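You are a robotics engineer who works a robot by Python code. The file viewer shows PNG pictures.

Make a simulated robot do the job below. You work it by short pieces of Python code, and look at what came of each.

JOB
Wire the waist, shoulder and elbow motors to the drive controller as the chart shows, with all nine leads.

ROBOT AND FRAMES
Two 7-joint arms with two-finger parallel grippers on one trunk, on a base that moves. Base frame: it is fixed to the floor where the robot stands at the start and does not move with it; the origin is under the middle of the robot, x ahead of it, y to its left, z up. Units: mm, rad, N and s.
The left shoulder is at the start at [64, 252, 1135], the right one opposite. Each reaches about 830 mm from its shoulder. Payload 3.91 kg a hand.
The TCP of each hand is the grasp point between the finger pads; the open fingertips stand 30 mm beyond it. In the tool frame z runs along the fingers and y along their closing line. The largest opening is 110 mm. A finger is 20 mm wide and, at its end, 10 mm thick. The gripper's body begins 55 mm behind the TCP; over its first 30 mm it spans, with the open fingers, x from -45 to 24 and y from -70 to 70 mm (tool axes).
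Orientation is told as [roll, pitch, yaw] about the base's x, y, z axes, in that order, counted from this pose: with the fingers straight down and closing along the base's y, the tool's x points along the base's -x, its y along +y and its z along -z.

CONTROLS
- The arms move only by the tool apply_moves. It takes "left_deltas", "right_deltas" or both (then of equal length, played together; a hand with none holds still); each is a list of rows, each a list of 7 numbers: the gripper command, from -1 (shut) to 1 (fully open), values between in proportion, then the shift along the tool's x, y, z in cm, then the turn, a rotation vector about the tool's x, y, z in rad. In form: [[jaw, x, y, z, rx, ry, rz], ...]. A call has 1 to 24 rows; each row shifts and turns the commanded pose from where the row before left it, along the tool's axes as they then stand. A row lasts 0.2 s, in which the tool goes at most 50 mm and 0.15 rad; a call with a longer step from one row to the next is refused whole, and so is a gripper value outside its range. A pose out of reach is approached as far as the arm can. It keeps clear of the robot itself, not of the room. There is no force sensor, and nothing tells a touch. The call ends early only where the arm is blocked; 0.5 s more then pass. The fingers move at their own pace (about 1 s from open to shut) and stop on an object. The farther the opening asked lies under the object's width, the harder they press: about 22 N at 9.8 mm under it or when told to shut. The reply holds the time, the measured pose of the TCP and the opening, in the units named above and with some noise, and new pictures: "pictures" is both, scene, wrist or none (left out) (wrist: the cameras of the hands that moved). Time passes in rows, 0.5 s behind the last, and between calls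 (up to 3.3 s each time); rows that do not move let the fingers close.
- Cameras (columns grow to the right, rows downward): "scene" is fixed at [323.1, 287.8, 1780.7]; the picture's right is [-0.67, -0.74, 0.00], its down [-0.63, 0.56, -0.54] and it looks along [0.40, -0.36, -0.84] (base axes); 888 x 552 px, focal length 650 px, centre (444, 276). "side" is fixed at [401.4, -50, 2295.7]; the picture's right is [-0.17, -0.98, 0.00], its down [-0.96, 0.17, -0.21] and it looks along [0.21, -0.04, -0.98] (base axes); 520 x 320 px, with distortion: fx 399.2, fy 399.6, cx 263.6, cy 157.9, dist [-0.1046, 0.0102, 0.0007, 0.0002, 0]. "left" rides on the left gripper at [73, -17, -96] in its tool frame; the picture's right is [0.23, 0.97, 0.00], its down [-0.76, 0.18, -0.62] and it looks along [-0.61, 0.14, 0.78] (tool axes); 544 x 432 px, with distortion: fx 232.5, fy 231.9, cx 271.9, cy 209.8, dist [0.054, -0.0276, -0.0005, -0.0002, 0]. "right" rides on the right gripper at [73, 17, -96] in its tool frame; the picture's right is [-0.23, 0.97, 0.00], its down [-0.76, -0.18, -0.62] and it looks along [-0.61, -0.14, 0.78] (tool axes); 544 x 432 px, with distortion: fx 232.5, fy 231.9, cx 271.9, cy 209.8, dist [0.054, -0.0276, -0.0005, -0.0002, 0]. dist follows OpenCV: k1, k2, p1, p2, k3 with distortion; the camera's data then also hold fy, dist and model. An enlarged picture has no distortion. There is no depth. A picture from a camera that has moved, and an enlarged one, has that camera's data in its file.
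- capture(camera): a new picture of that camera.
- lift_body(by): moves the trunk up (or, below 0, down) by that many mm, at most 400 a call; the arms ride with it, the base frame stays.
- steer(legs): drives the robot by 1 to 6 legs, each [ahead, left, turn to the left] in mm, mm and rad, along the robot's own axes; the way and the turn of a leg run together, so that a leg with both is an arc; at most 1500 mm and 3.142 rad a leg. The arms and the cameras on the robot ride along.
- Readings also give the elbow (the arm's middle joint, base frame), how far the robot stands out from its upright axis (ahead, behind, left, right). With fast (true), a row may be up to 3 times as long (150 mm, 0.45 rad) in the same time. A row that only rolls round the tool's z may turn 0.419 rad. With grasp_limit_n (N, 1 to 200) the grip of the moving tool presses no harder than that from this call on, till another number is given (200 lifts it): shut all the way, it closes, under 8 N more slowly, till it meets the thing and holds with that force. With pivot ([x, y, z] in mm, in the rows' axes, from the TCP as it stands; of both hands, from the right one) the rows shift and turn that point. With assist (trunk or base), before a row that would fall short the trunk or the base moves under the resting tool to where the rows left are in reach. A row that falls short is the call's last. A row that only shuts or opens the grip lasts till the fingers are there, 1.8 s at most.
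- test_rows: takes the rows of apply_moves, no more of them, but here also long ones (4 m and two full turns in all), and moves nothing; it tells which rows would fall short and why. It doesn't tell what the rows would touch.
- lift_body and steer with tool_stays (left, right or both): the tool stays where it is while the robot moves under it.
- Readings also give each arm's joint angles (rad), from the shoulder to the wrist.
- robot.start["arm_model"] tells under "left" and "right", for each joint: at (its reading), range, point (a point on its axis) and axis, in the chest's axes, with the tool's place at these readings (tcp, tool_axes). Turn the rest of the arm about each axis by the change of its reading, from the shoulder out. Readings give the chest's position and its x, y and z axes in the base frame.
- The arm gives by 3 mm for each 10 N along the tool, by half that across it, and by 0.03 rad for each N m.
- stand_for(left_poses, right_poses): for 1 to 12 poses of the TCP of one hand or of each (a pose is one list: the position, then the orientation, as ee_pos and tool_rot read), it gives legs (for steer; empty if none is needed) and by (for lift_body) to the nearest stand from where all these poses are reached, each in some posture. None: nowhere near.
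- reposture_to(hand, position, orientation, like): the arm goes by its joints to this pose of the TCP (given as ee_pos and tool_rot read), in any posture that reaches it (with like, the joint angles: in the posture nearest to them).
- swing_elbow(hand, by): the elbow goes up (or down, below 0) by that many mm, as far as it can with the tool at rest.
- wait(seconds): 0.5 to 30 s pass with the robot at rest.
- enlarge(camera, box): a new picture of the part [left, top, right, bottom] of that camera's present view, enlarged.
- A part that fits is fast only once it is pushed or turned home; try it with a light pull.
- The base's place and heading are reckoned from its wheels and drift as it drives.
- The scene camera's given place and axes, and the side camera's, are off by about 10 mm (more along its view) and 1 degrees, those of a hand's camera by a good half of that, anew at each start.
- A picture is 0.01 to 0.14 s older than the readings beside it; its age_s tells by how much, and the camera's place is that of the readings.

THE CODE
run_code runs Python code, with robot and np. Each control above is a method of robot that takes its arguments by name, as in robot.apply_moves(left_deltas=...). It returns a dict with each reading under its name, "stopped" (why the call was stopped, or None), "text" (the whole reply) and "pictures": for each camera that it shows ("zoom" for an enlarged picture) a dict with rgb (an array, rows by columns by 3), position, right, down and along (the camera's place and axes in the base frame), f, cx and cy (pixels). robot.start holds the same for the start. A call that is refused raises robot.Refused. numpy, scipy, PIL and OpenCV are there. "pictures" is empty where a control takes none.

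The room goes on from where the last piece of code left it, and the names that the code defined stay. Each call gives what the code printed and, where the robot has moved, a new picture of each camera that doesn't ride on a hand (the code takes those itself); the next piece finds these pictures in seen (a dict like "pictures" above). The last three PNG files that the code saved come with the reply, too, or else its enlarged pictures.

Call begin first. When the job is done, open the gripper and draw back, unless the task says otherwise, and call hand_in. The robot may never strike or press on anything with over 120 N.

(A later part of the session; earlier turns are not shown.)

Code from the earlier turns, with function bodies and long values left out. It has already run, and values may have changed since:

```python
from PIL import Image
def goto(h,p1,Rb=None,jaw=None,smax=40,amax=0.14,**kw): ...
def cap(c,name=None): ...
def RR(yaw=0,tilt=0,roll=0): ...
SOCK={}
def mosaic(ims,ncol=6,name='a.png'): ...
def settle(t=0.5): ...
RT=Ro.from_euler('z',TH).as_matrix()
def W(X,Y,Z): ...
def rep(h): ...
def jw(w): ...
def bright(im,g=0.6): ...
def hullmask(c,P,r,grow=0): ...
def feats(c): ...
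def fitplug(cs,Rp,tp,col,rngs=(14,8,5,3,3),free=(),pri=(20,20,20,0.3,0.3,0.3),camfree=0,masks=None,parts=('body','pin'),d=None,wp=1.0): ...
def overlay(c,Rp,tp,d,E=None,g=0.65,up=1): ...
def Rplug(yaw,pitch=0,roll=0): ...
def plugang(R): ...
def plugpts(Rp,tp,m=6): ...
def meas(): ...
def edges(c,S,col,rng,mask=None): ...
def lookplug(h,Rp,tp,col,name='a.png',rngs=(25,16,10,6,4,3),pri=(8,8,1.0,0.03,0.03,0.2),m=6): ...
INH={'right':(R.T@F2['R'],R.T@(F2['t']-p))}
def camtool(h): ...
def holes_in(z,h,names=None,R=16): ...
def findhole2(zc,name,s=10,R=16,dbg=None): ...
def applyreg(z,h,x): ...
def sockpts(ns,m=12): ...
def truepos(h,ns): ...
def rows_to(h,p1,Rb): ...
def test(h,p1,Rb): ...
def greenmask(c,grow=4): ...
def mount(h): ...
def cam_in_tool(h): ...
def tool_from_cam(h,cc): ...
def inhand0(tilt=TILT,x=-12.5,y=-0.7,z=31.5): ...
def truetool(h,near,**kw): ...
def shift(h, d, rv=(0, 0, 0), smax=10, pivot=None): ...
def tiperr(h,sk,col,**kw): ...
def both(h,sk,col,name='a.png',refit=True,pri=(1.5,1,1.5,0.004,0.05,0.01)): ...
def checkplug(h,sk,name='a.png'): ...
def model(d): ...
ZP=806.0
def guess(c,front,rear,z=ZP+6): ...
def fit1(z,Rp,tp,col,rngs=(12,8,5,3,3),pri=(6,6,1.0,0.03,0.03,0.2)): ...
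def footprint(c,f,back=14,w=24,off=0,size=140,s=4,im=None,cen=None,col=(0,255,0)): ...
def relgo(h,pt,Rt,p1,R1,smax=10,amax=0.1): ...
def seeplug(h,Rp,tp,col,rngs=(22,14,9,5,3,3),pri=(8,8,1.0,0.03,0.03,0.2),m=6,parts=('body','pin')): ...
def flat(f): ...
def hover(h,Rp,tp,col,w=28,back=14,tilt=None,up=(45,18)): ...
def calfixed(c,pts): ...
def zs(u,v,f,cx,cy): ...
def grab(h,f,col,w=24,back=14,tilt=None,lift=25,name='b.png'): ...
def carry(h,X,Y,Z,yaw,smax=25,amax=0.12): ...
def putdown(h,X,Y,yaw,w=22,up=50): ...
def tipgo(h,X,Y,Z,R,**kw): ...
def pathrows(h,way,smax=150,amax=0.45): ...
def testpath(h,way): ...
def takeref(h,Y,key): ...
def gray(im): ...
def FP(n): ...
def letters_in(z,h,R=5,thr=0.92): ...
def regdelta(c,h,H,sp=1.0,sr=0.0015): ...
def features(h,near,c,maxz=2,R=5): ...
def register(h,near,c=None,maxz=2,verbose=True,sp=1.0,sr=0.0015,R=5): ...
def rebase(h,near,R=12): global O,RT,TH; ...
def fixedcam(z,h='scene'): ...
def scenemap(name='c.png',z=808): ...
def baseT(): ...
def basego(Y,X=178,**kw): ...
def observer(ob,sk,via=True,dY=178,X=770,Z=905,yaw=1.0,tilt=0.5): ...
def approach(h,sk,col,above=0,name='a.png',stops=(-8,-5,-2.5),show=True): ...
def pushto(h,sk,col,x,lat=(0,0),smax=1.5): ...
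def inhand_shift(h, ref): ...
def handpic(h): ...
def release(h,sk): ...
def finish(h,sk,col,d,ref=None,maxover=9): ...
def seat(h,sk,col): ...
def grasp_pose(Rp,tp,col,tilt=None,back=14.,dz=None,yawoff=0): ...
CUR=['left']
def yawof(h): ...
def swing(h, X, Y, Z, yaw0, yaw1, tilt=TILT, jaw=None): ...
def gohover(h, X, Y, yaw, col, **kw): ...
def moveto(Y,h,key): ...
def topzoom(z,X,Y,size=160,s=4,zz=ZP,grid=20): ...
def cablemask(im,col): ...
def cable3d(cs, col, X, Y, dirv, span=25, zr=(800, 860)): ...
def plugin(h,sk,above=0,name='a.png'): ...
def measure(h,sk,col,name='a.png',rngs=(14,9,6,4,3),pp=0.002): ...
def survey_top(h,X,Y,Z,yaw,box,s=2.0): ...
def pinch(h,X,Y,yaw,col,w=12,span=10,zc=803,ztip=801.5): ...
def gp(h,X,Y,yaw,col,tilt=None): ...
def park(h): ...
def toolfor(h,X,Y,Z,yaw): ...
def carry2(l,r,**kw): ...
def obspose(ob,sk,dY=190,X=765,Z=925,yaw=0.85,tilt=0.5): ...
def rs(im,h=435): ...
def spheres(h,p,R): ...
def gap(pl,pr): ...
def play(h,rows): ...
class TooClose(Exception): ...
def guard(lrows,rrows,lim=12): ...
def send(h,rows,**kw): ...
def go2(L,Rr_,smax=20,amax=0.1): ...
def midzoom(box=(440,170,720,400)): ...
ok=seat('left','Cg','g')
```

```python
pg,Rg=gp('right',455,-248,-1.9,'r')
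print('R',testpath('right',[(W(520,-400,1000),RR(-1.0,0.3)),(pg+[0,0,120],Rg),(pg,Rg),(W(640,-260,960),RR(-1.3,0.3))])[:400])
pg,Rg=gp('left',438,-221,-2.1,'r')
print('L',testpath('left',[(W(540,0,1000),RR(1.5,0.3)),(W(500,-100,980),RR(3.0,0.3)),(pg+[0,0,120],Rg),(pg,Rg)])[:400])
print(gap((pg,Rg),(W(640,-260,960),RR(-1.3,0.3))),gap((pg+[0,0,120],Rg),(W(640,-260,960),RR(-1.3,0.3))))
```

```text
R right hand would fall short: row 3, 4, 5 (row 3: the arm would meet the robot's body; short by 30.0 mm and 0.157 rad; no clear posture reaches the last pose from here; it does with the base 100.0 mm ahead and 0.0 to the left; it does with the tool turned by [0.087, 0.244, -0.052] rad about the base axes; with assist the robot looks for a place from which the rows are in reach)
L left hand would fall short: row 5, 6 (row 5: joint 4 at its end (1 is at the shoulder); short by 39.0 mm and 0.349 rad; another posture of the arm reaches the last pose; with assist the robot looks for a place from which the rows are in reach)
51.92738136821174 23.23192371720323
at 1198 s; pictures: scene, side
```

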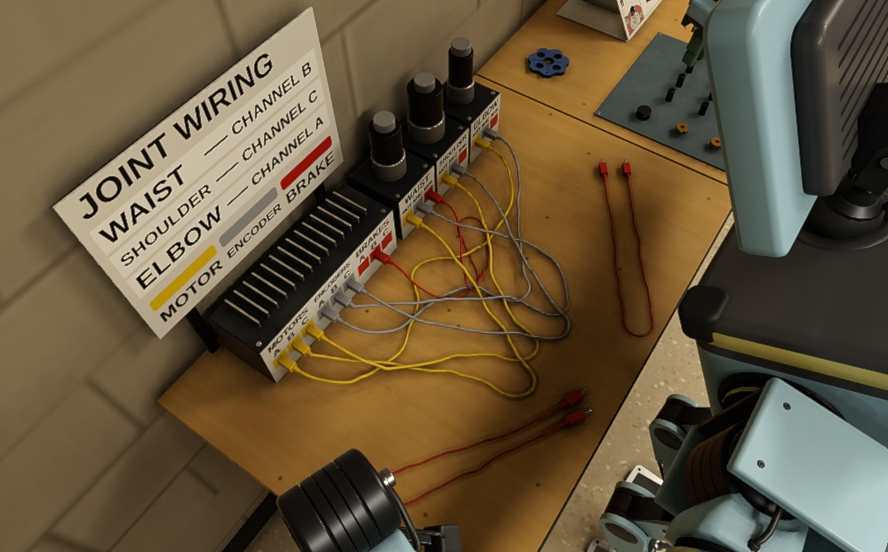

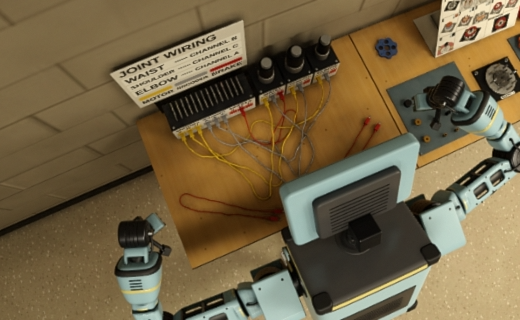

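```python
pgR,RgR=gp('right',455,-248,-1.9,'r'); pgL,RgL=gp('left',438,-221,-2.1,'r')
for dx,dy in [(0,150),(-60,150),(-110,150),(-110,100),(-110,40)]:
    o=-RT@np.array([dx,dy,0.])
    a=testpath('right',[(W(540,-450,1000),RR(-1.0,0.3)),(pgR+o+[0,0,120],RgR),(pgR+o,RgR),(W(640,-270,960)+o,RR(-1.3,0.3))])
    b=testpath('left',[(W(580,0,1000),RR(1.5,0.3)),(W(560,-100,980),RR(3.0,0.3)),(pgL+o+[0,0,100],RgL),(pgL+o,RgL),(W(500,-150,1100)+o,RgL)])
    print(dx,dy,'|',a[:130],'|',b[:130])
```

```text
0 150 | every row is in reach | every row is in reach
-60 150 | every row is in reach | every row is in reach
-110 150 | every row is in reach | every row is in reach
-110 100 | every row is in reach | every row is in reach
-110 40 | right hand would fall short: row 4 (row 4: the arm would meet the robot's body; short by 22.0 mm and 0.052 rad; no clear posture r | every row is in reach
at 1198 s; pictures: scene, side
```

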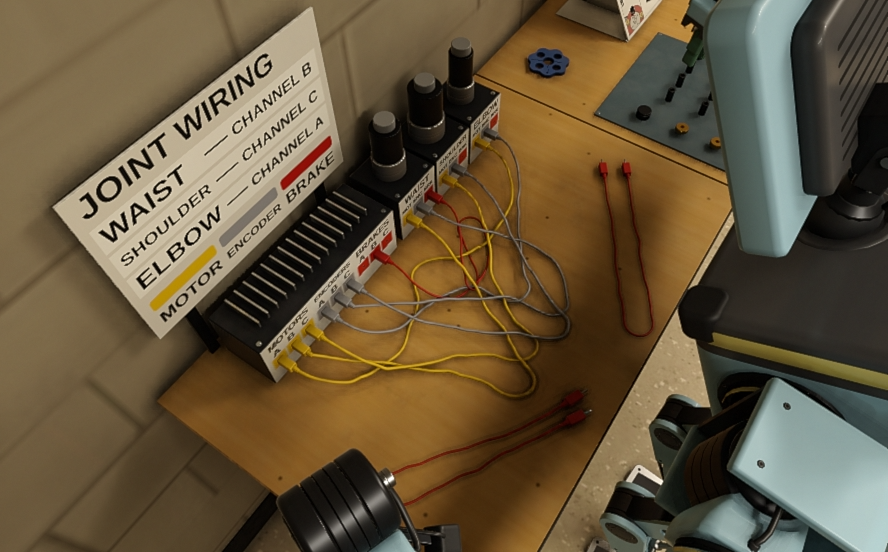

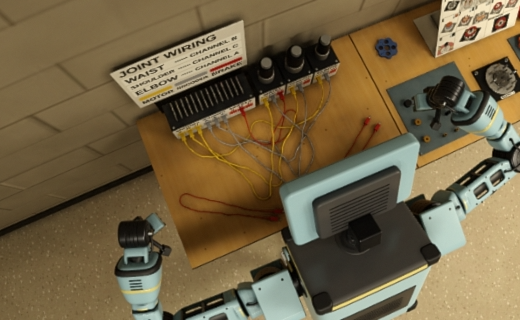

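```python
goto('left',W(560,20,1080),RR(0.3,0.1)); goto('right',W(600,-680,1060),RR(0,0.2))
basego(-228,X=130)
s=SOCK['Cr'][1]
goto('right',W(640,s,1020),RR(0,0.4),jaw=1.0); goto('right',W(680,s,970),RR(0,0.5)); settle(); rebase('right',W(*SOCK['Cr']),R=16)
c,x,H=register('right',W(*SOCK['Cr']))
goto('right',W(560,-300,980),RR(-0.5,0.3),jaw=jw(30))
f=gohover('right',455,-248,-1.9,'r')
```

```text
base (array([ 129.028, -222.5  ]), np.float64(-0.02269662538648151))
right reg ['Cr', 'Ar', 'Sr'] 26 [-0.44 -0.1  -1.13] [ 1.1 -1.9  4.8] 0.09
rebase [ 0.4 -1.2] -0.0052 dz 0.8 29 res 0.03524974461392296
right reg ['Cr', 'Ar'] 22 [-0.03  0.57 -0.79] [ 0.3 -0.9 -1.7] 0.06
plug [ 447.2 -260.4  805.9] [-1.987  0.024  0.006] 0.18 0.97 143
plug [ 446.  -260.3  806.7] [-1.994  0.024  0.013] 0.24 0.94 140
right T [ 457.4 -239.   853.1] roll,tilt,yaw [ 0.003  0.301 -1.989] w 29.8 [2.047, 0.059, -1.887, 1.892, -1.482, 1.511, 0.642] t 1212.9
at 1213 s; pictures: scene, side, a.png
```

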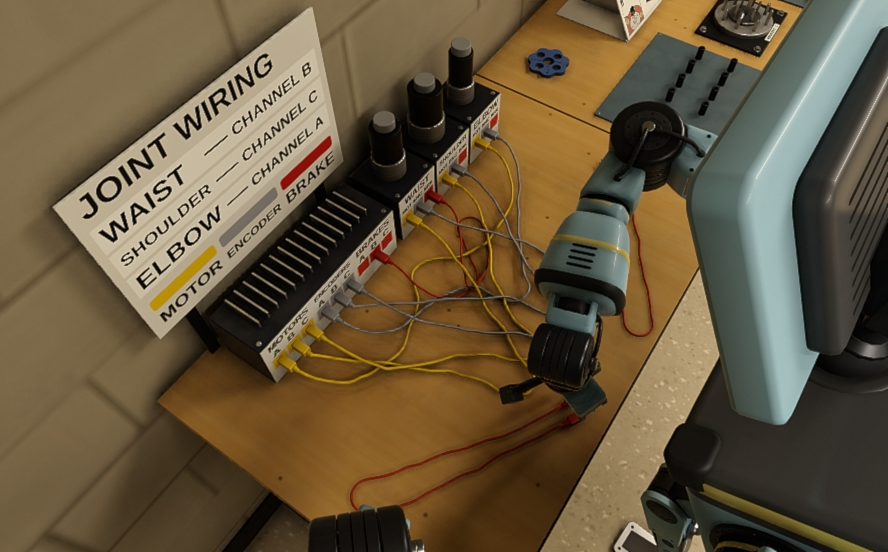

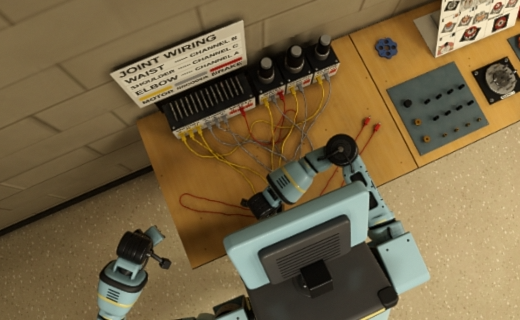

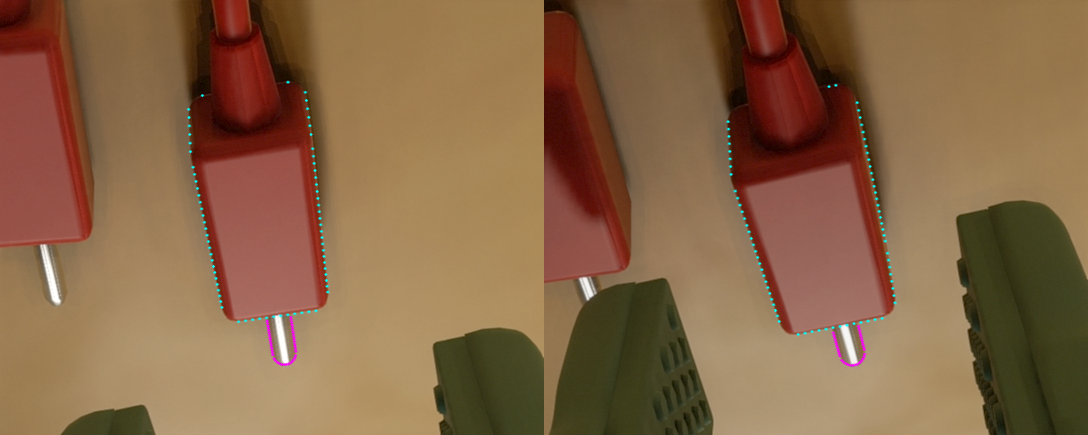

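```python
fb=seeplug('right',Rplug(-2.1),W(431,-233,ZP),'r',m=10)
Ra,ta=flat(f); Rb,tb=flat(fb)
for q in [(0,7.35),(-28,7.35),(14,1.75)]:
    print(q,(Ra.T@(tb+Rb@[q[0],q[1],0]-ta)).round(1))
Image.fromarray(fb['im']).save('a.png')
```

```text
plug [ 426.3 -232.7  806.5] [-2.097  0.019  0.014] 0.27 0.97 112
(0, 7.35) [-16.3 -22.1  -0.2]
(-28, 7.35) [-44.1 -19.2  -0.2]
(14, 1.75) [ -2.9 -29.1  -0.2]
at 1213 s; pictures: a.png
```

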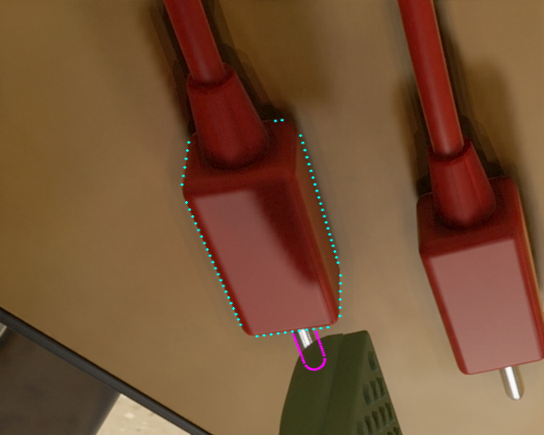

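```python
wd=grab('right',f,'r',w=18.5,lift=30); print(wd)
if 12.5<wd<16:
    carry('right',500,-268,895,-1.8,smax=12); carry('right',645,-268,950,-1.3,smax=12); settle()
    scenemap('c.png')
```

```text
right T [ 456.  -239.8  834.5] roll,tilt,yaw [ 0.003  0.301 -1.989] w 13.9 [2.018, 0.054, -1.916, 1.874, -1.517, 1.491, 0.639] t 1216.2
14.0
at 1223 s; pictures: scene, side, b.png, c.png
```

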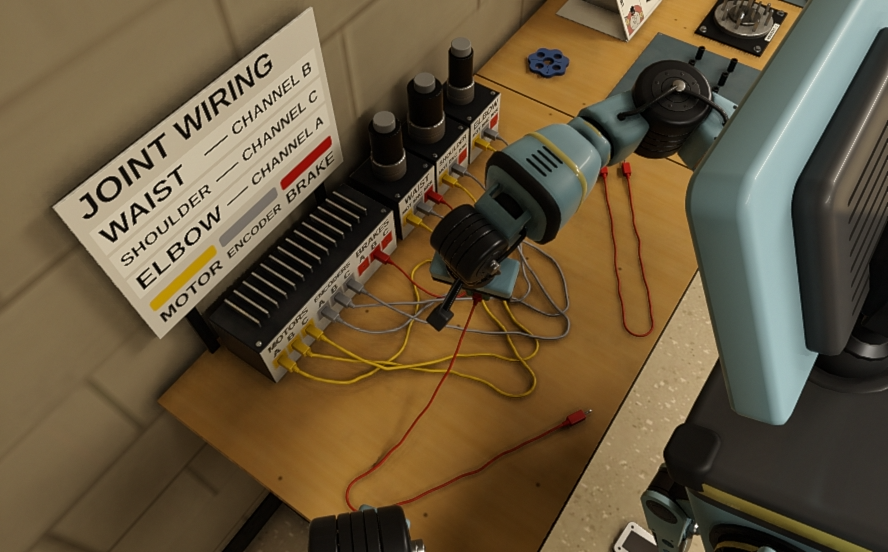

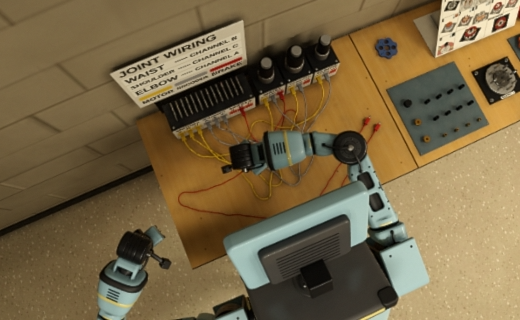

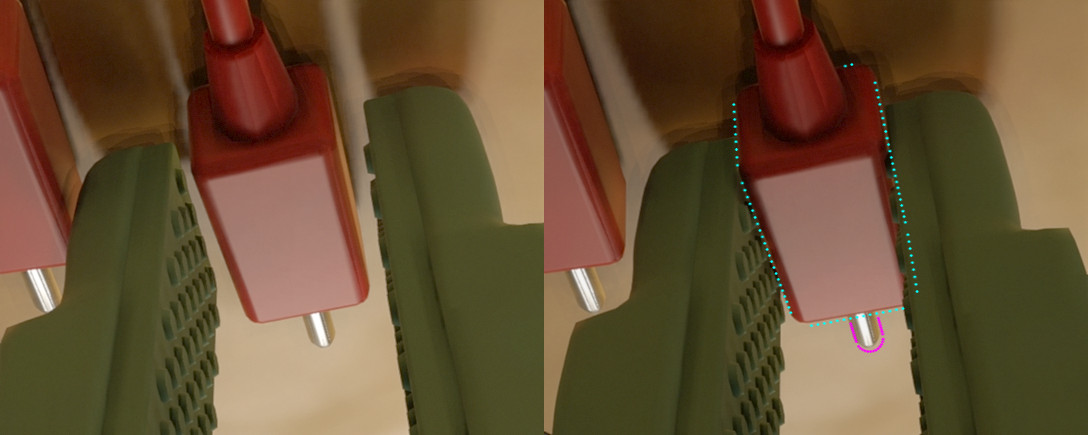

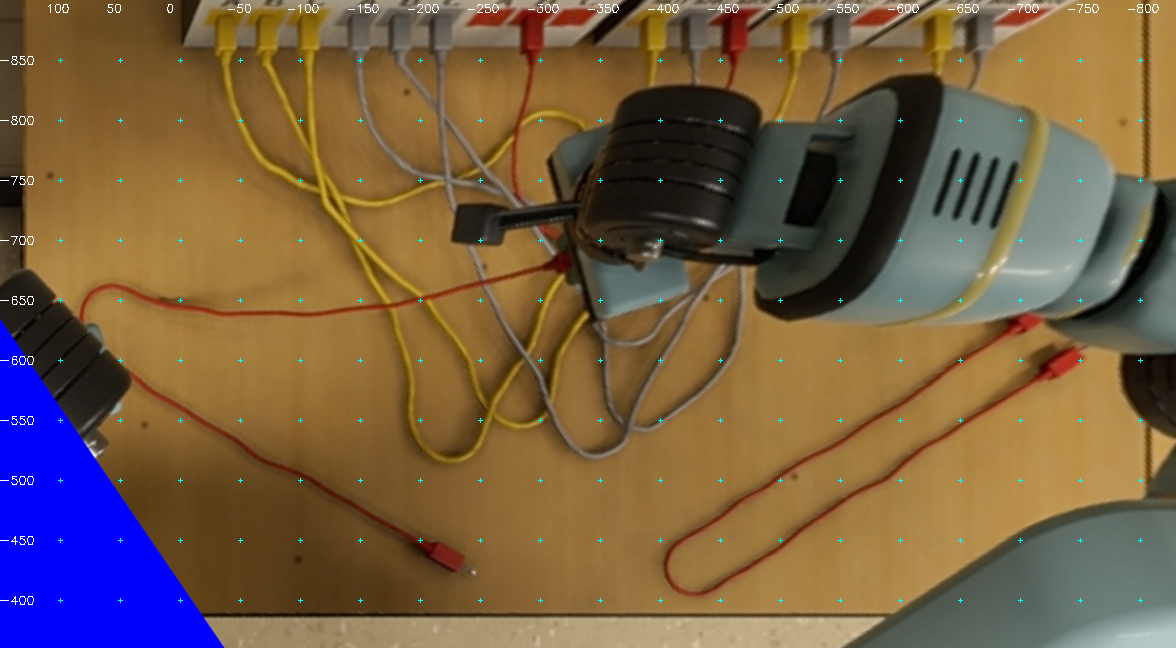

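```python
CUR[0]='left'
swing('left',520,120,1010,yawof('left'),4.186,0.3,jaw=jw(32)); rep('left')
goto('left',W(450,-100,940),RR(4.186,0.3),smax=25)
f=hover('left',Rplug(-2.097),W(426.3,-232.7,ZP),'r')
```

```text
left T [ 519.5  120.9 1009.1] roll,tilt,yaw [-0.001  0.299 -2.088] w 32.0 [2.122, 1.372, -1.562, 2.053, -1.204, 1.606, 1.772] t 1229.2
plug [ 425.5 -232.1  805.3] [-2.095  0.007  0.051] 0.51 0.92 124
plug [ 424.7 -230.7  805.6] [-2.083  0.011 -0.013] 0.15 0.94 143
left T [ 439.8 -213.5  849.6] roll,tilt,yaw [-0.003  0.304 -2.09 ] w 30.0 [1.852, 0.456, -1.759, 2.196, -1.763, 1.164, 2.813] t 1234.8
at 1235 s; pictures: scene, side, a.png
```

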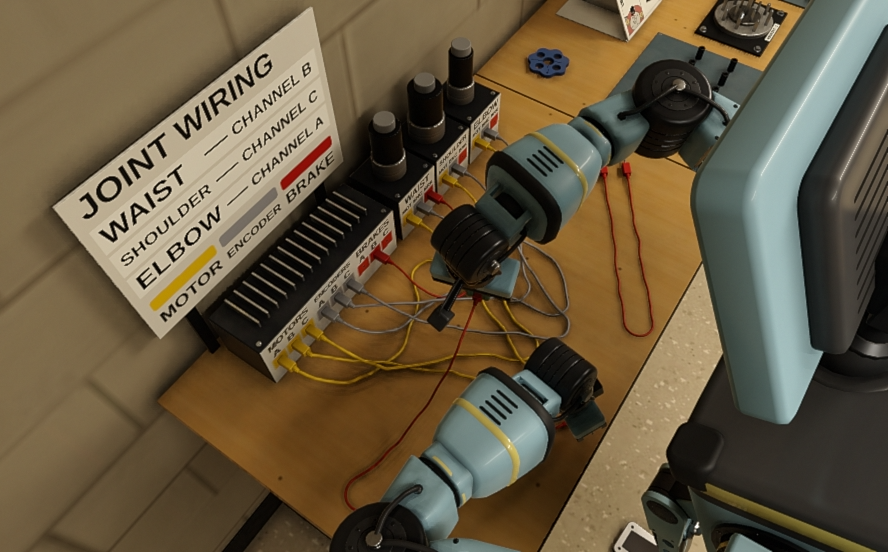

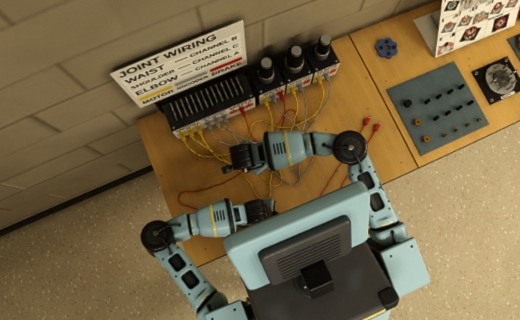

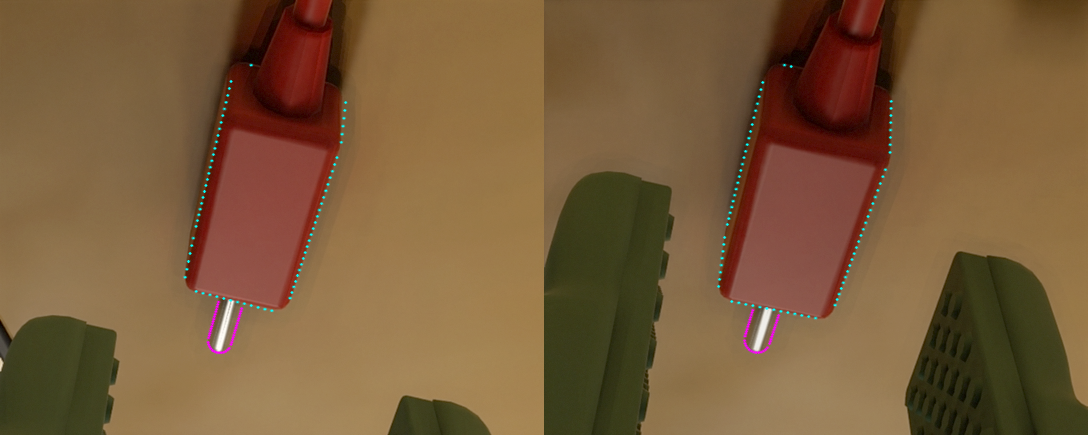

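```python
wd=grab('left',f,'r',w=24,lift=30); print(wd)
if 12.5<wd<16:
    carry('left',445,-150,920,4.186,smax=15)
    carry('left',490,-20,1030,4.186,smax=20)
    carry2((530,70,1120,4.186),(650,-240,1100,-0.7),smax=20)
    carry2((580,90,1170,4.186),(640,-250,1170,0),smax=20); settle()
    rep('left'); rep('right')
```

```text
left T [ 439.6 -213.2  833. ] roll,tilt,yaw [ 0.003  0.303 -2.078] w 14.2 [1.836, 0.454, -1.794, 2.185, -1.812, 1.136, 2.831] t 1237.9
14.2
left T [ 592.2  110.8 1196. ] roll,tilt,yaw [ 0.001  0.302 -2.094] w 14.2 [2.538, 1.012, -1.534, 1.527, -0.977, 1.99, 1.787] t 1248.3
right T [ 615.9 -251.2 1197.6] roll,tilt,yaw [0.005 0.304 0.004] w 13.9 [2.532, 0.248, -1.452, 1.56, -1.382, 1.726, -1.822] t 1248.3
at 1248 s; pictures: scene, side, b.png
```

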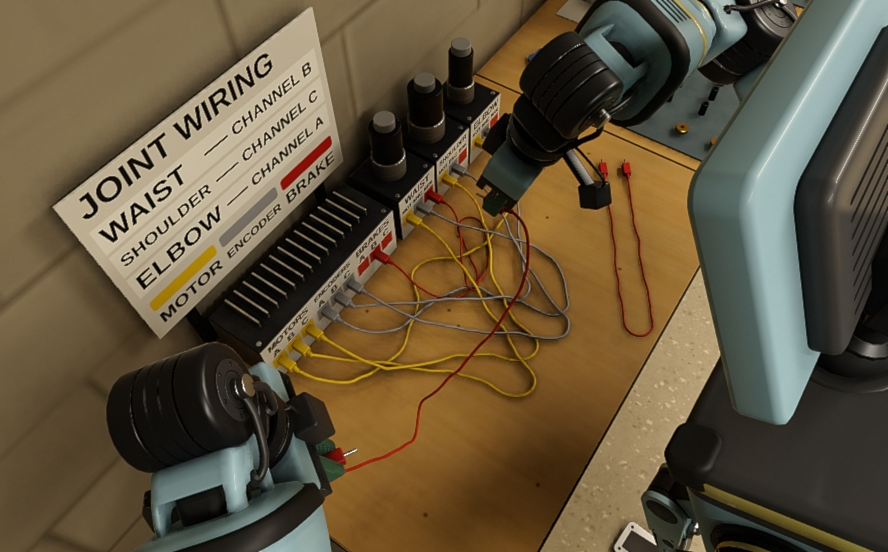

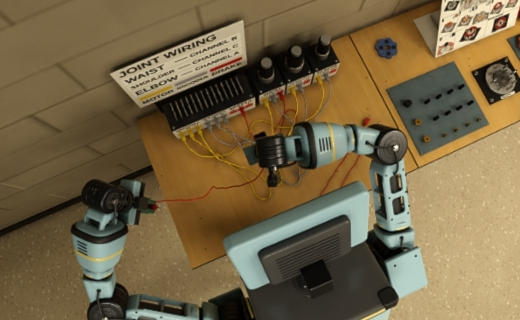

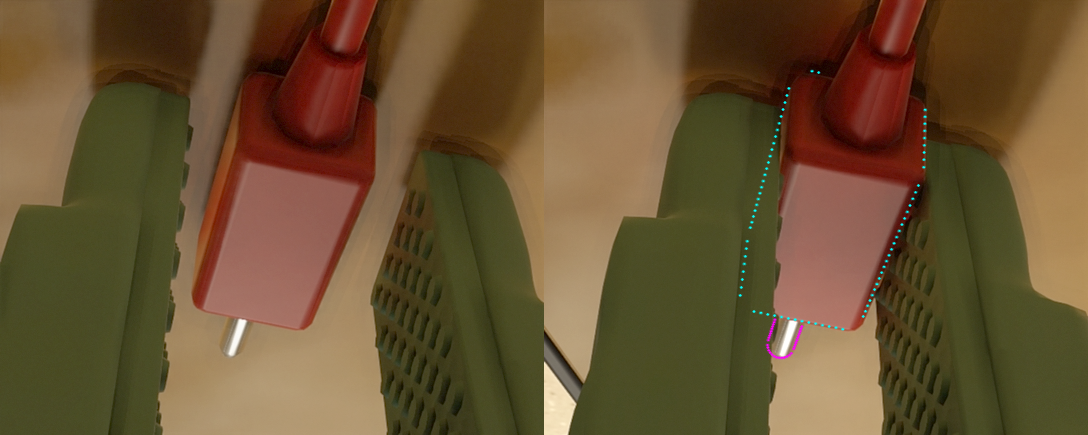

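```python
for yw,X in ((3.0,590),(1.6,600),(0.0,630)):
    carry('left',X,70,1170,yw,smax=20,amax=0.13)
carry2((630,30,1170,0),(630,-250,1170,0),smax=20)
basego(-440); settle(); rep('left'); rep('right')
```

```text
base (array([ 183.348, -448.862]), np.float64(-0.02044699834047936))
left T [ 660.4 -189.8 1197.1] roll,tilt,yaw [-0.004  0.297 -0.006] w 14.2 [2.691, 0.92, -1.641, 1.873, -1.3, 1.712, -2.162] t 1261.6
right T [ 658.9 -470.2 1196.1] roll,tilt,yaw [-0.004  0.296 -0.001] w 13.9 [2.532, 0.246, -1.449, 1.583, -1.372, 1.733, -1.798] t 1261.6
at 1262 s; pictures: scene, side
```

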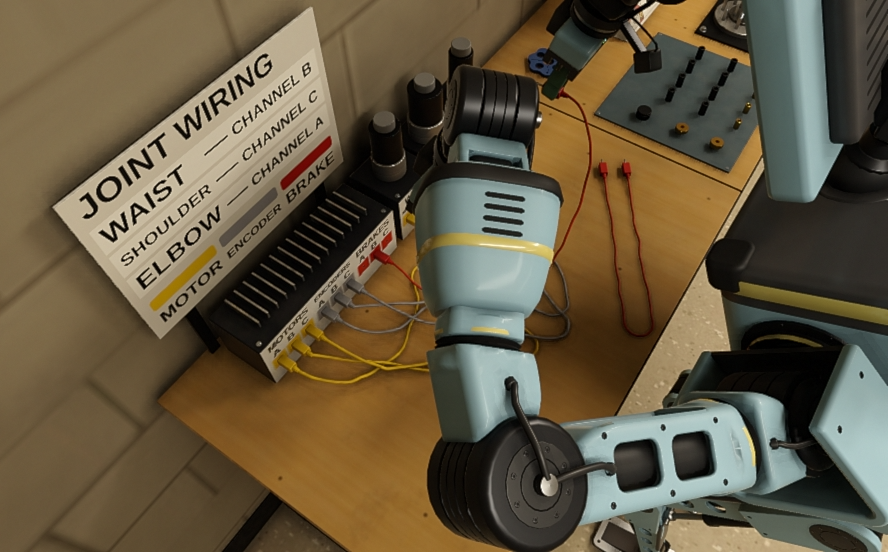

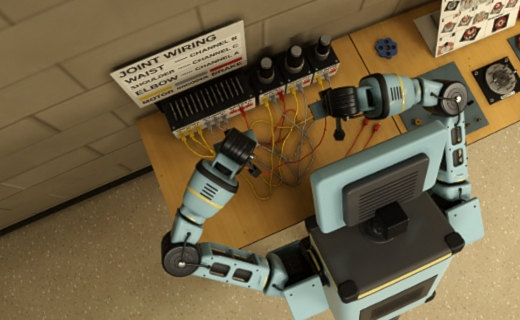

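```python
carry2((665,-230,1160,0),(665,-540,1160,0),smax=15)
carry2((665,-239,1080,0),(665,-540,1080,0),smax=15)
carry2((705,-239,1000,0),(705,-520,1000,0),smax=15)
carry2((745,-239,945,0),(750,-480,950,0),smax=12); settle()
rebase('right',W(*SOCK['Wr']),R=16)
c,x,H=register('right',W(*SOCK['Sg'])); c,x,H=register('left',W(*SOCK['Ar']))
mosaic([bright(cap('left')['rgb']),bright(cap('right')['rgb'])],2,'a.png')
```

```text
right reg ['Sr', 'Cr', 'Ar'] 28 [-2.11  5.16 -1.39] [-0.4 -4.6  1.8] 0.11
rebase [ 3.2 -5. ] -0.0021 dz 1.3 31 res 0.04017388704952885
right reg ['Sr'] 19 [ 0.47  0.16 -0.71] [-1.3 -1.6 -0.3] 0.04
left reg ['Cr'] 17 [ 1.86  1.17 -0.46] [-1.4 -1.1  0.6] 0.04
at 1270 s; pictures: scene, side, a.png
```

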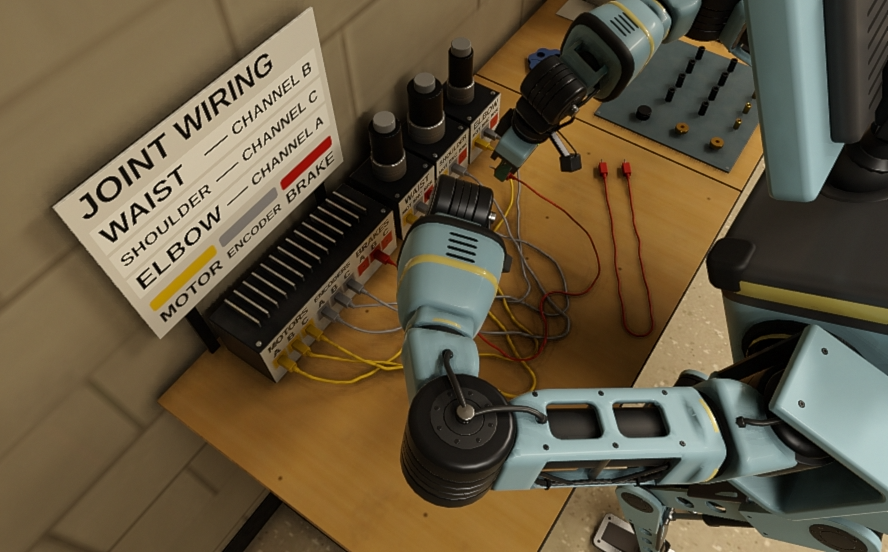

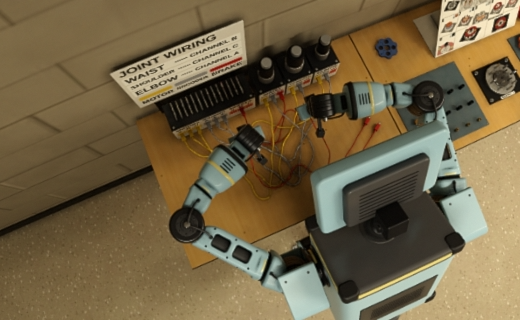

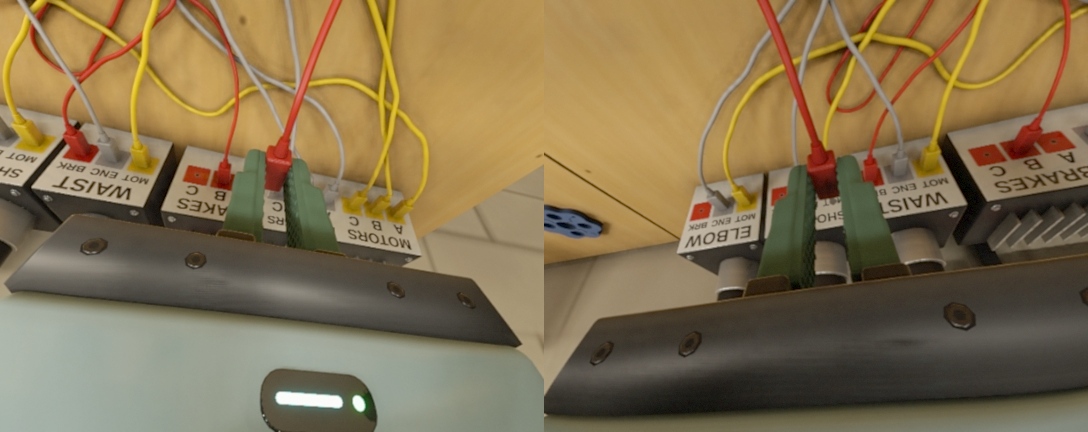

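```python
go2(toolfor('left',800,SOCK['Ar'][1],882,0),obspose('right','Ar',yaw=0.75),smax=12); settle()
INH['left']=measure('left','Ar','r',name='b.png')
tip=approach('left','Ar','r',above=24); print(tip)
```

```text
left reg ['Cr'] 5 [ 1.51  1.13 -0.69] [-1.2 -0.7  0.4] 0.05
right reg ['Ar'] 22 [ 1.02  0.58 -0.76] [-1.3 -2.  -0.6] 0.05
in hand [-13.8   -1.1   32.76] -> [-13.43  -0.88  31.91] turn [-0.     0.     0.002] 0.99 0.67 | free turn [0.    0.005 0.011] tip diff [ 0.02  0.19 -0.08]
start [-49.76   1.22  33.83] [ 0.002 -0.002 -0.005]
above [-12.04  -0.66  23.41] [0.002 0.002 0.005]
-12.0 [-12.46   0.21  -0.36] [-0.004 -0.005 -0.007]
-8 [-7.72  0.21  0.29] [ 0.002 -0.001  0.003]
-5 [-4.35  0.2   0.2 ] [0.003 0.    0.004]
left reg ['Cr'] 4 [ 0.05  0.31 -0.6 ] [-0.2 -0.3  0.9] 0.04
right reg ['Ar'] 8 [ 1.2   0.48 -0.95] [-0.8 -2.2 -0.3] 0.09
by holder: tip [-2.14  0.48  0.1 ] [0.003 0.001 0.004]
by fit:    tip [-1.95  0.61 -0.27] [0.002 0.012 0.01 ] 0.53 0.8
[-1.949  0.608 -0.265]
at 1280 s; pictures: scene, side, b.png, a.png
```

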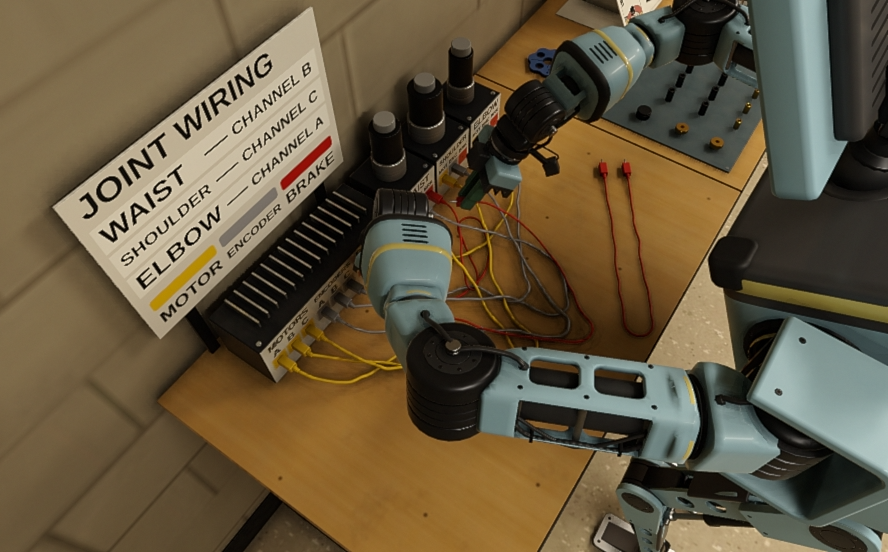

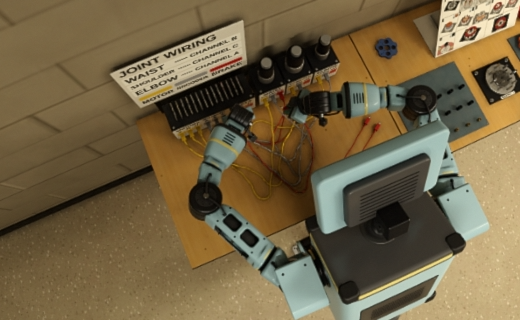

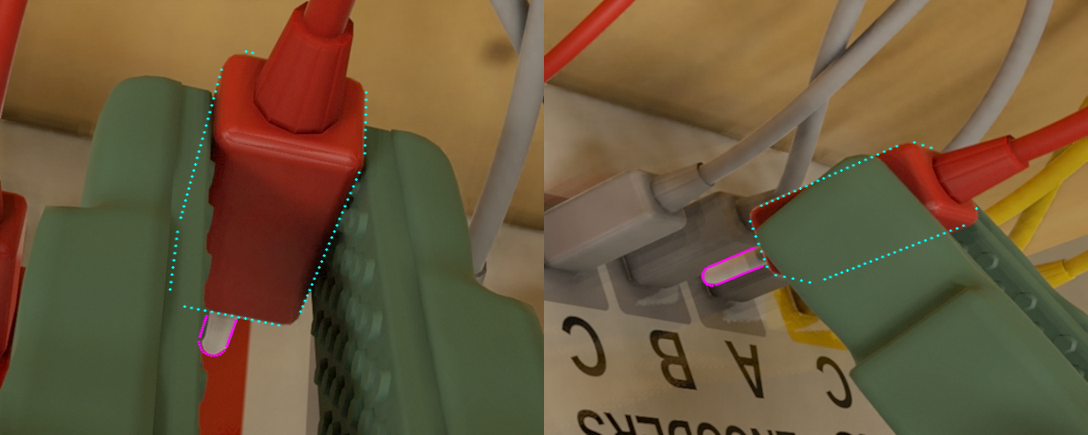

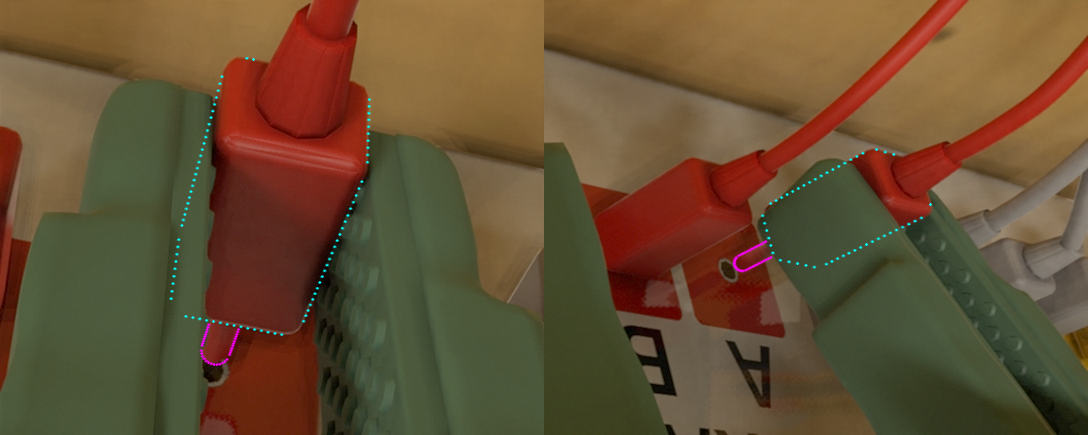

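```python
shift('left',[0,-0.45,0.05]); settle(); print(tiperr('left','Ar','r',verbose=False)[0])
ok=seat('left','Ar','r'); print(ok)
if ok:
    release('left','Ar'); checkplug('right','Ar','c.png')
    carry('right',750,-500,930,0.2,smax=12); carry('right',770,SOCK['Er'][1],905,0,smax=12)
    print(testpath('left',[obspose('left','Er',dY=200,X=745,Z=985,yaw=0.75),obspose('left','Er',dY=190,X=765,Z=925,yaw=0.75)])[:300])
```

```text
[-2.163  0.51   0.174]
cmd 4.0 [3.31 0.02 0.19] [0.004 0.002 0.005] 14.2
slip (array([0., 0.]), 1.0)
cmd 14.0 [9.89 0.04 0.1 ] [0.005 0.009 0.006] 14.2
cmd 17.0 [13.14  0.09  0.11] [0.002 0.008 0.004] 14.2
cmd 18.4 [14.17  0.09  0.09] [0.004 0.01  0.006] 14.2
cmd 19.8 [14.19  0.08  0.05] [0.006 0.014 0.005] 14.2
slip (array([0., 0.]), 0.99)
cmd 12.2 [14.16  0.1   0.16] [ 0.002 -0.004  0.004] 14.2
slip (array([0., 0.]), 0.99)
cmd 14.7 [14.16  0.09  0.17] [ 0.003 -0.     0.004] 14.2
True
right reg [] 12 [ 0.97  0.52 -0.5 ] [-1.6 -0.7 -0.9] 0.04
Ar offset [0.33 0.01 0.09] [-0.003  0.008  0.014] 0.21 0.78
every row is in reach
at 1300 s; pictures: scene, side, c.png
```

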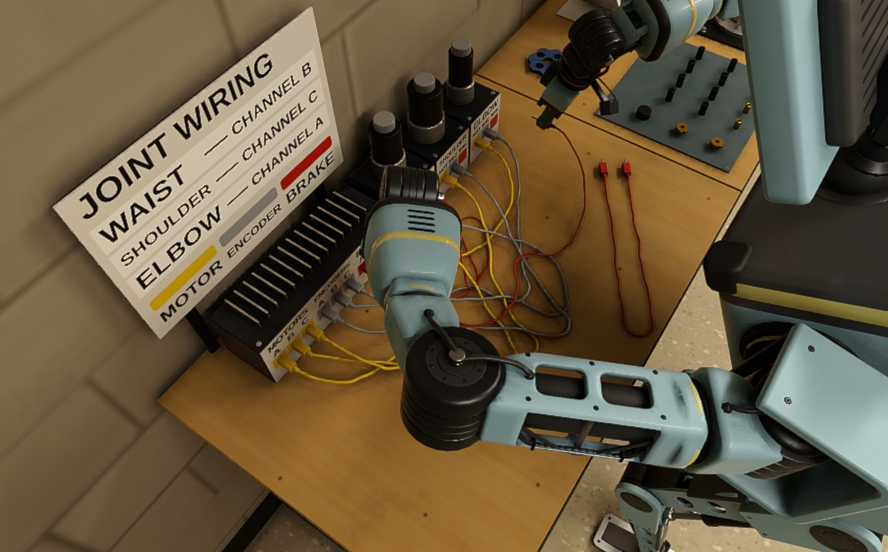

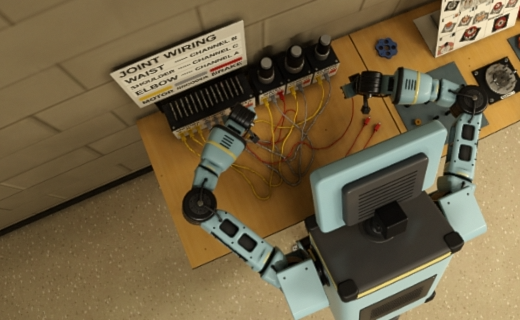

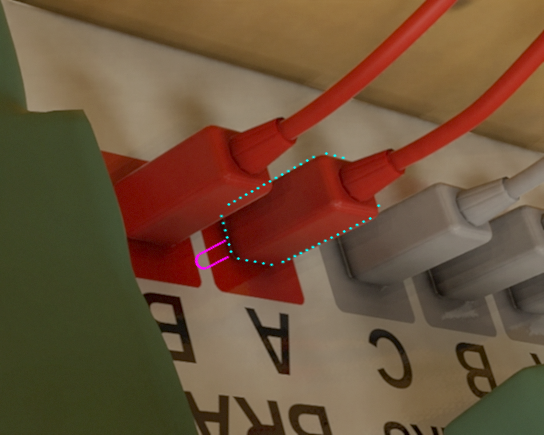

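```python
observer('left','Er',dY=190,yaw=0.75,Z=925,X=765)
carry('right',800,SOCK['Er'][1],884,0,smax=10); settle()
INH['right']=measure('right','Er','r',name='b.png')
tip=approach('right','Er','r',above=24); print(tip)
```

```text
left T [ 764.2 -470.   924.5] roll,tilt,yaw [-0.007  0.5   -0.749] w 0.2 [2.107, 0.297, -1.785, 1.548, -1.787, 0.949, -2.517] t 1303.7
right reg ['Sr'] 10 [ 1.12 -0.61  0.31] [-0.5 -1.9  0.3] 0.09
left reg ['Er'] 15 [ 0.17  0.72 -0.03] [-0.1 -1.7  1.2] 0.04
in hand [-13.8    0.    32.76] -> [-13.53   0.01  33.04] turn [0.    0.001 0.001] 0.53 0.86 | free turn [-0.     0.012 -0.003] tip diff [-0.03 -0.03 -0.12]
start [-49.13   1.44  34.4 ] [ 0.003 -0.001  0.005]
above [-11.88  -0.65  22.67] [-0.001  0.005 -0.004]
-12.0 [-12.03   0.51   0.65] [-0.003  0.007 -0.004]
-8 [-7.55  0.07  0.78] [ 0.002  0.    -0.002]
-5 [-4.75 -0.46 -0.31] [ 0.002  0.    -0.002]
right reg [] 5 [ 0.6  -0.28 -0.82] [-0.4  0.1 -0.1] 0.02
left reg ['Er'] 15 [0.28 0.76 0.  ] [-0.1 -1.6  1. ] 0.05
by holder: tip [-2.27 -0.08  0.74] [-0.001 -0.004  0.002]
by fit:    tip [-2.26 -0.16  0.67] [-0.     0.007 -0.   ] 0.54 0.85
[-2.263 -0.158  0.667]
at 1312 s; pictures: scene, side, b.png, a.png
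```

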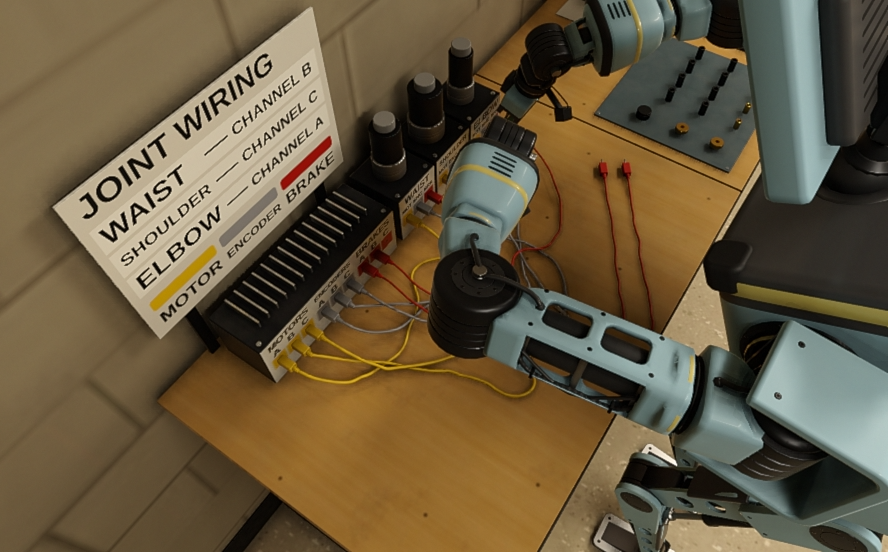

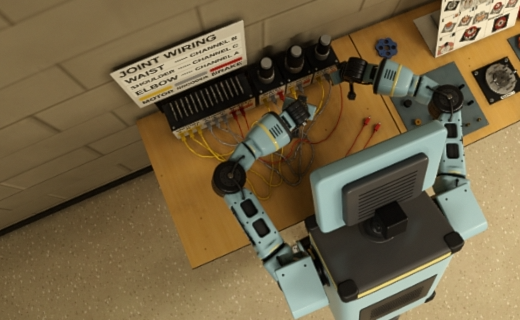

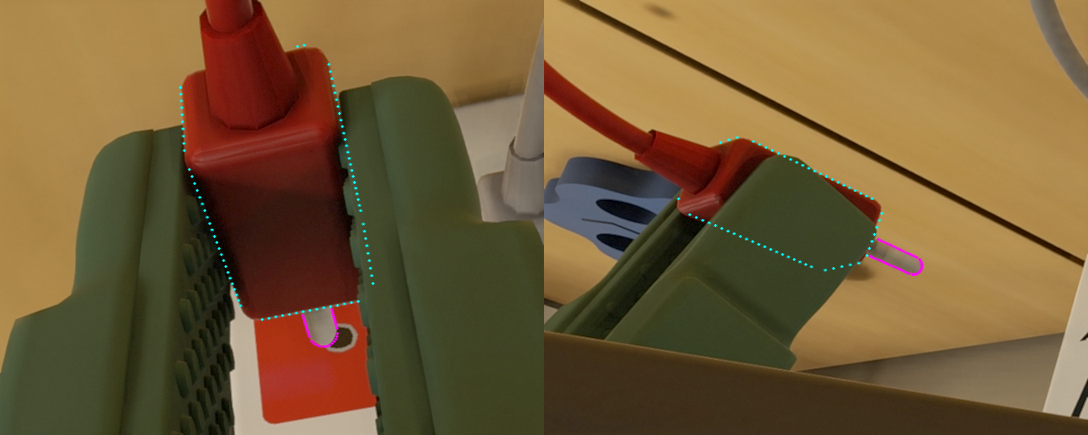

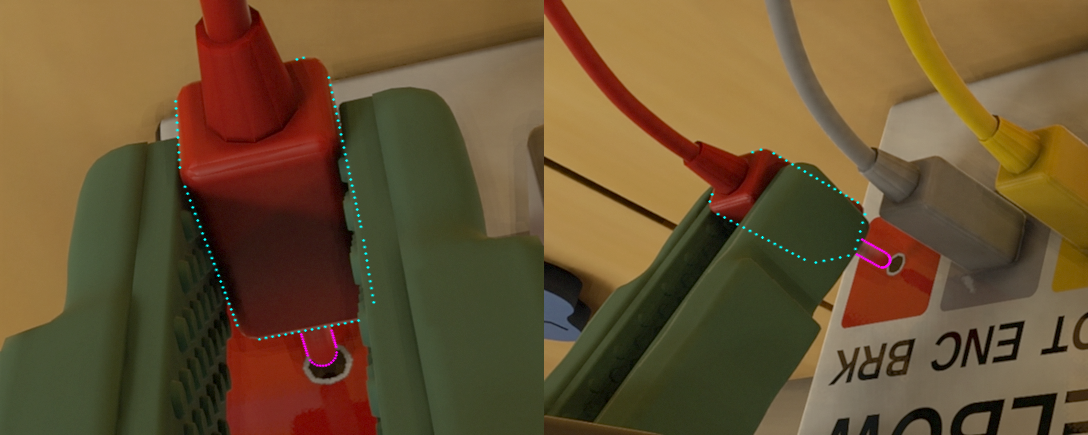

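```python
shift('right',[0,0.05,-0.5]); settle(); print(tiperr('right','Er','r',verbose=False)[0])
ok=seat('right','Er','r'); print(ok)
if ok:
    release('right','Er'); checkplug('left','Er','b.png')
    park('left'); goto('right',W(700,-700,1000),RR(0,0.3)); park('right'); settle(); scenemap('c.png')
```

```text
[-2.365 -0.184 -0.416]
cmd 4.0 [ 3.46  0.16 -0.06] [-0.001  0.001  0.002] 13.9
slip (array([0., 0.]), 1.0)
cmd 14.0 [ 9.66  0.15 -0.03] [-0.002  0.008  0.003] 13.9
cmd 17.0 [13.82  0.11 -0.08] [-0.     0.006 -0.   ] 13.9
cmd 18.4 [14.21  0.15 -0.11] [-0.002  0.01   0.002] 13.9
cmd 19.8 [14.22  0.14 -0.11] [-0.003  0.012  0.001] 13.9
slip (array([0., 0.]), 1.0)
cmd 12.2 [14.05  0.09  0.03] [-0.001 -0.005 -0.   ] 13.9
slip (array([0., 0.]), 1.0)
cmd 14.7 [14.21  0.17 -0.05] [ 0.    -0.002  0.002] 13.9
True
left reg [] 15 [0.4  0.79 0.14] [-0.6 -0.4  0.5] 0.03
Er offset [ 0.4  -0.04  0.1 ] [ 0.004  0.001 -0.005] 0.08 0.82
at 1335 s; pictures: scene, side, b.png, c.png
```

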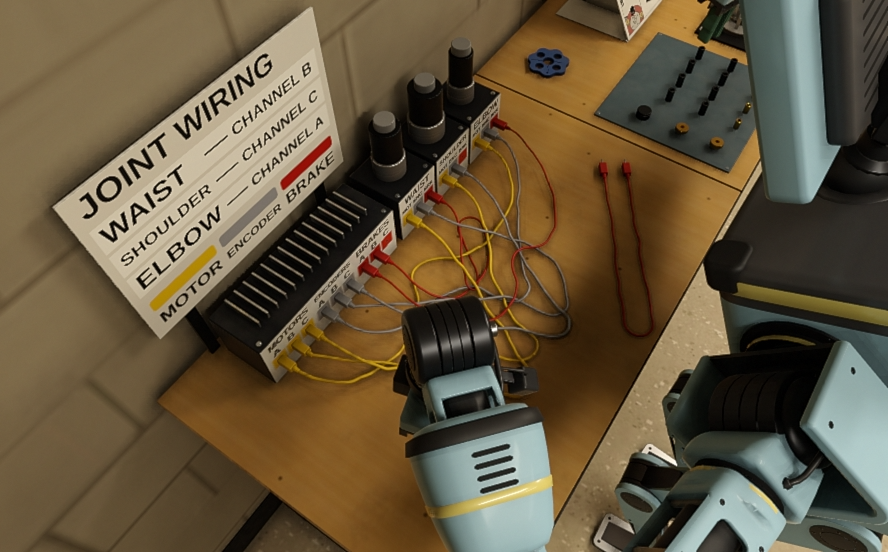

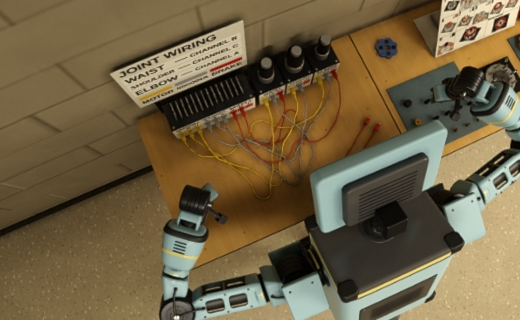

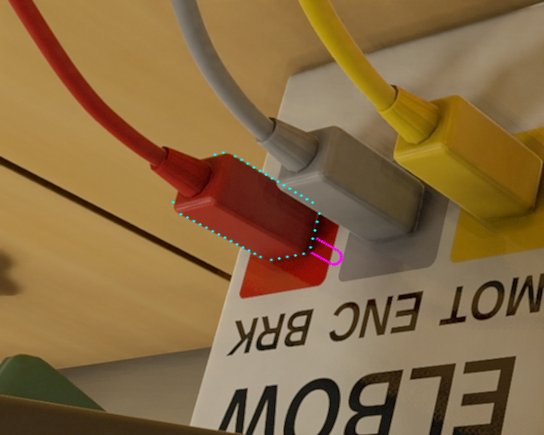

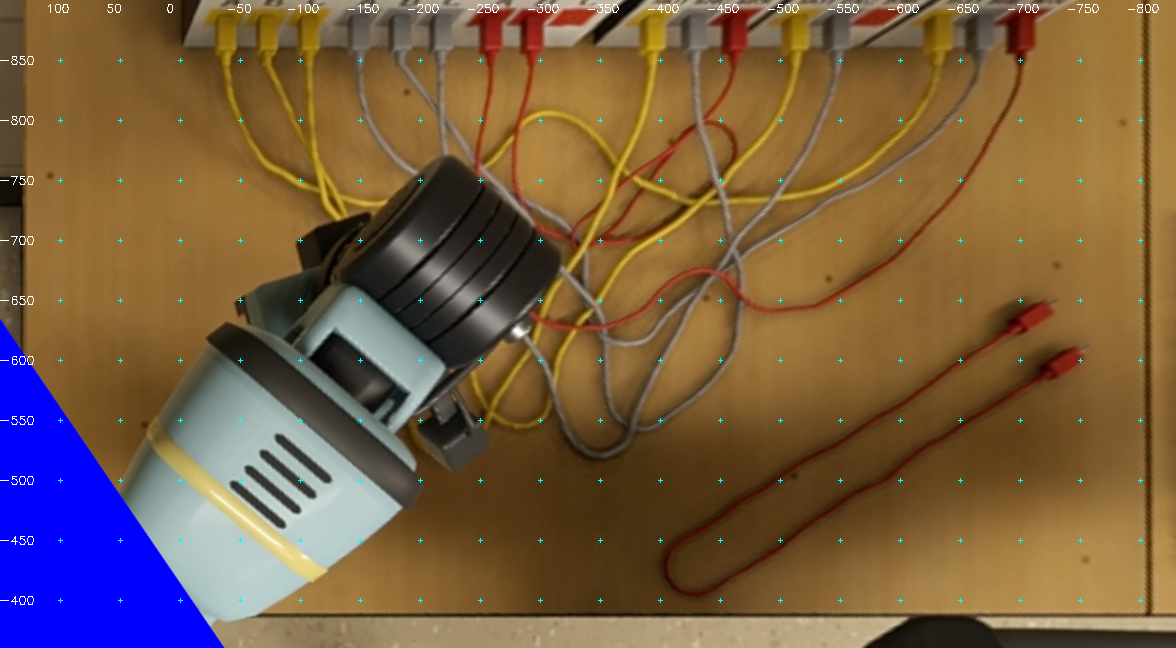

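```python
print(baseT())
pgL,RgL=gp('left',635,-709,-1.0,'r'); pgR,RgR=gp('right',596,-736,-1.0,'r')
for dx,dy in [(0,-60),(0,-90),(0,-115)]:
    o=-RT@np.array([dx,dy,0.])
    b=testpath('left',[(W(620,-400,1000),RR(-0.3,0.3)),(pgL+o+[0,0,120],RgL),(pgL+o,RgL),(W(700,-540,950)+o,RR(-0.4,0.3))])
    a=testpath('right',[(pgR+o+[0,0,120],RgR),(pgR+o,RgR),(W(640,-700,1000)+o,RR(-0.5,0.3))])
    print(dx,dy,'|',b[:130],'|',a[:130])
print(gap((W(700,-535,950),RR(-0.4,0.3)),(pgR,RgR)),gap((W(700,-535,950),RR(-0.4,0.3)),(pgR+[0,0,120],RgR)))
```

```text
(array([ 181.257, -445.22 ]), np.float64(-0.018327492572497966))
0 -60 | every row is in reach | every row is in reach
0 -90 | every row is in reach | every row is in reach
0 -115 | every row is in reach | every row is in reach
50.404727835001694 45.89736643395932
at 1335 s; pictures: scene, side
```

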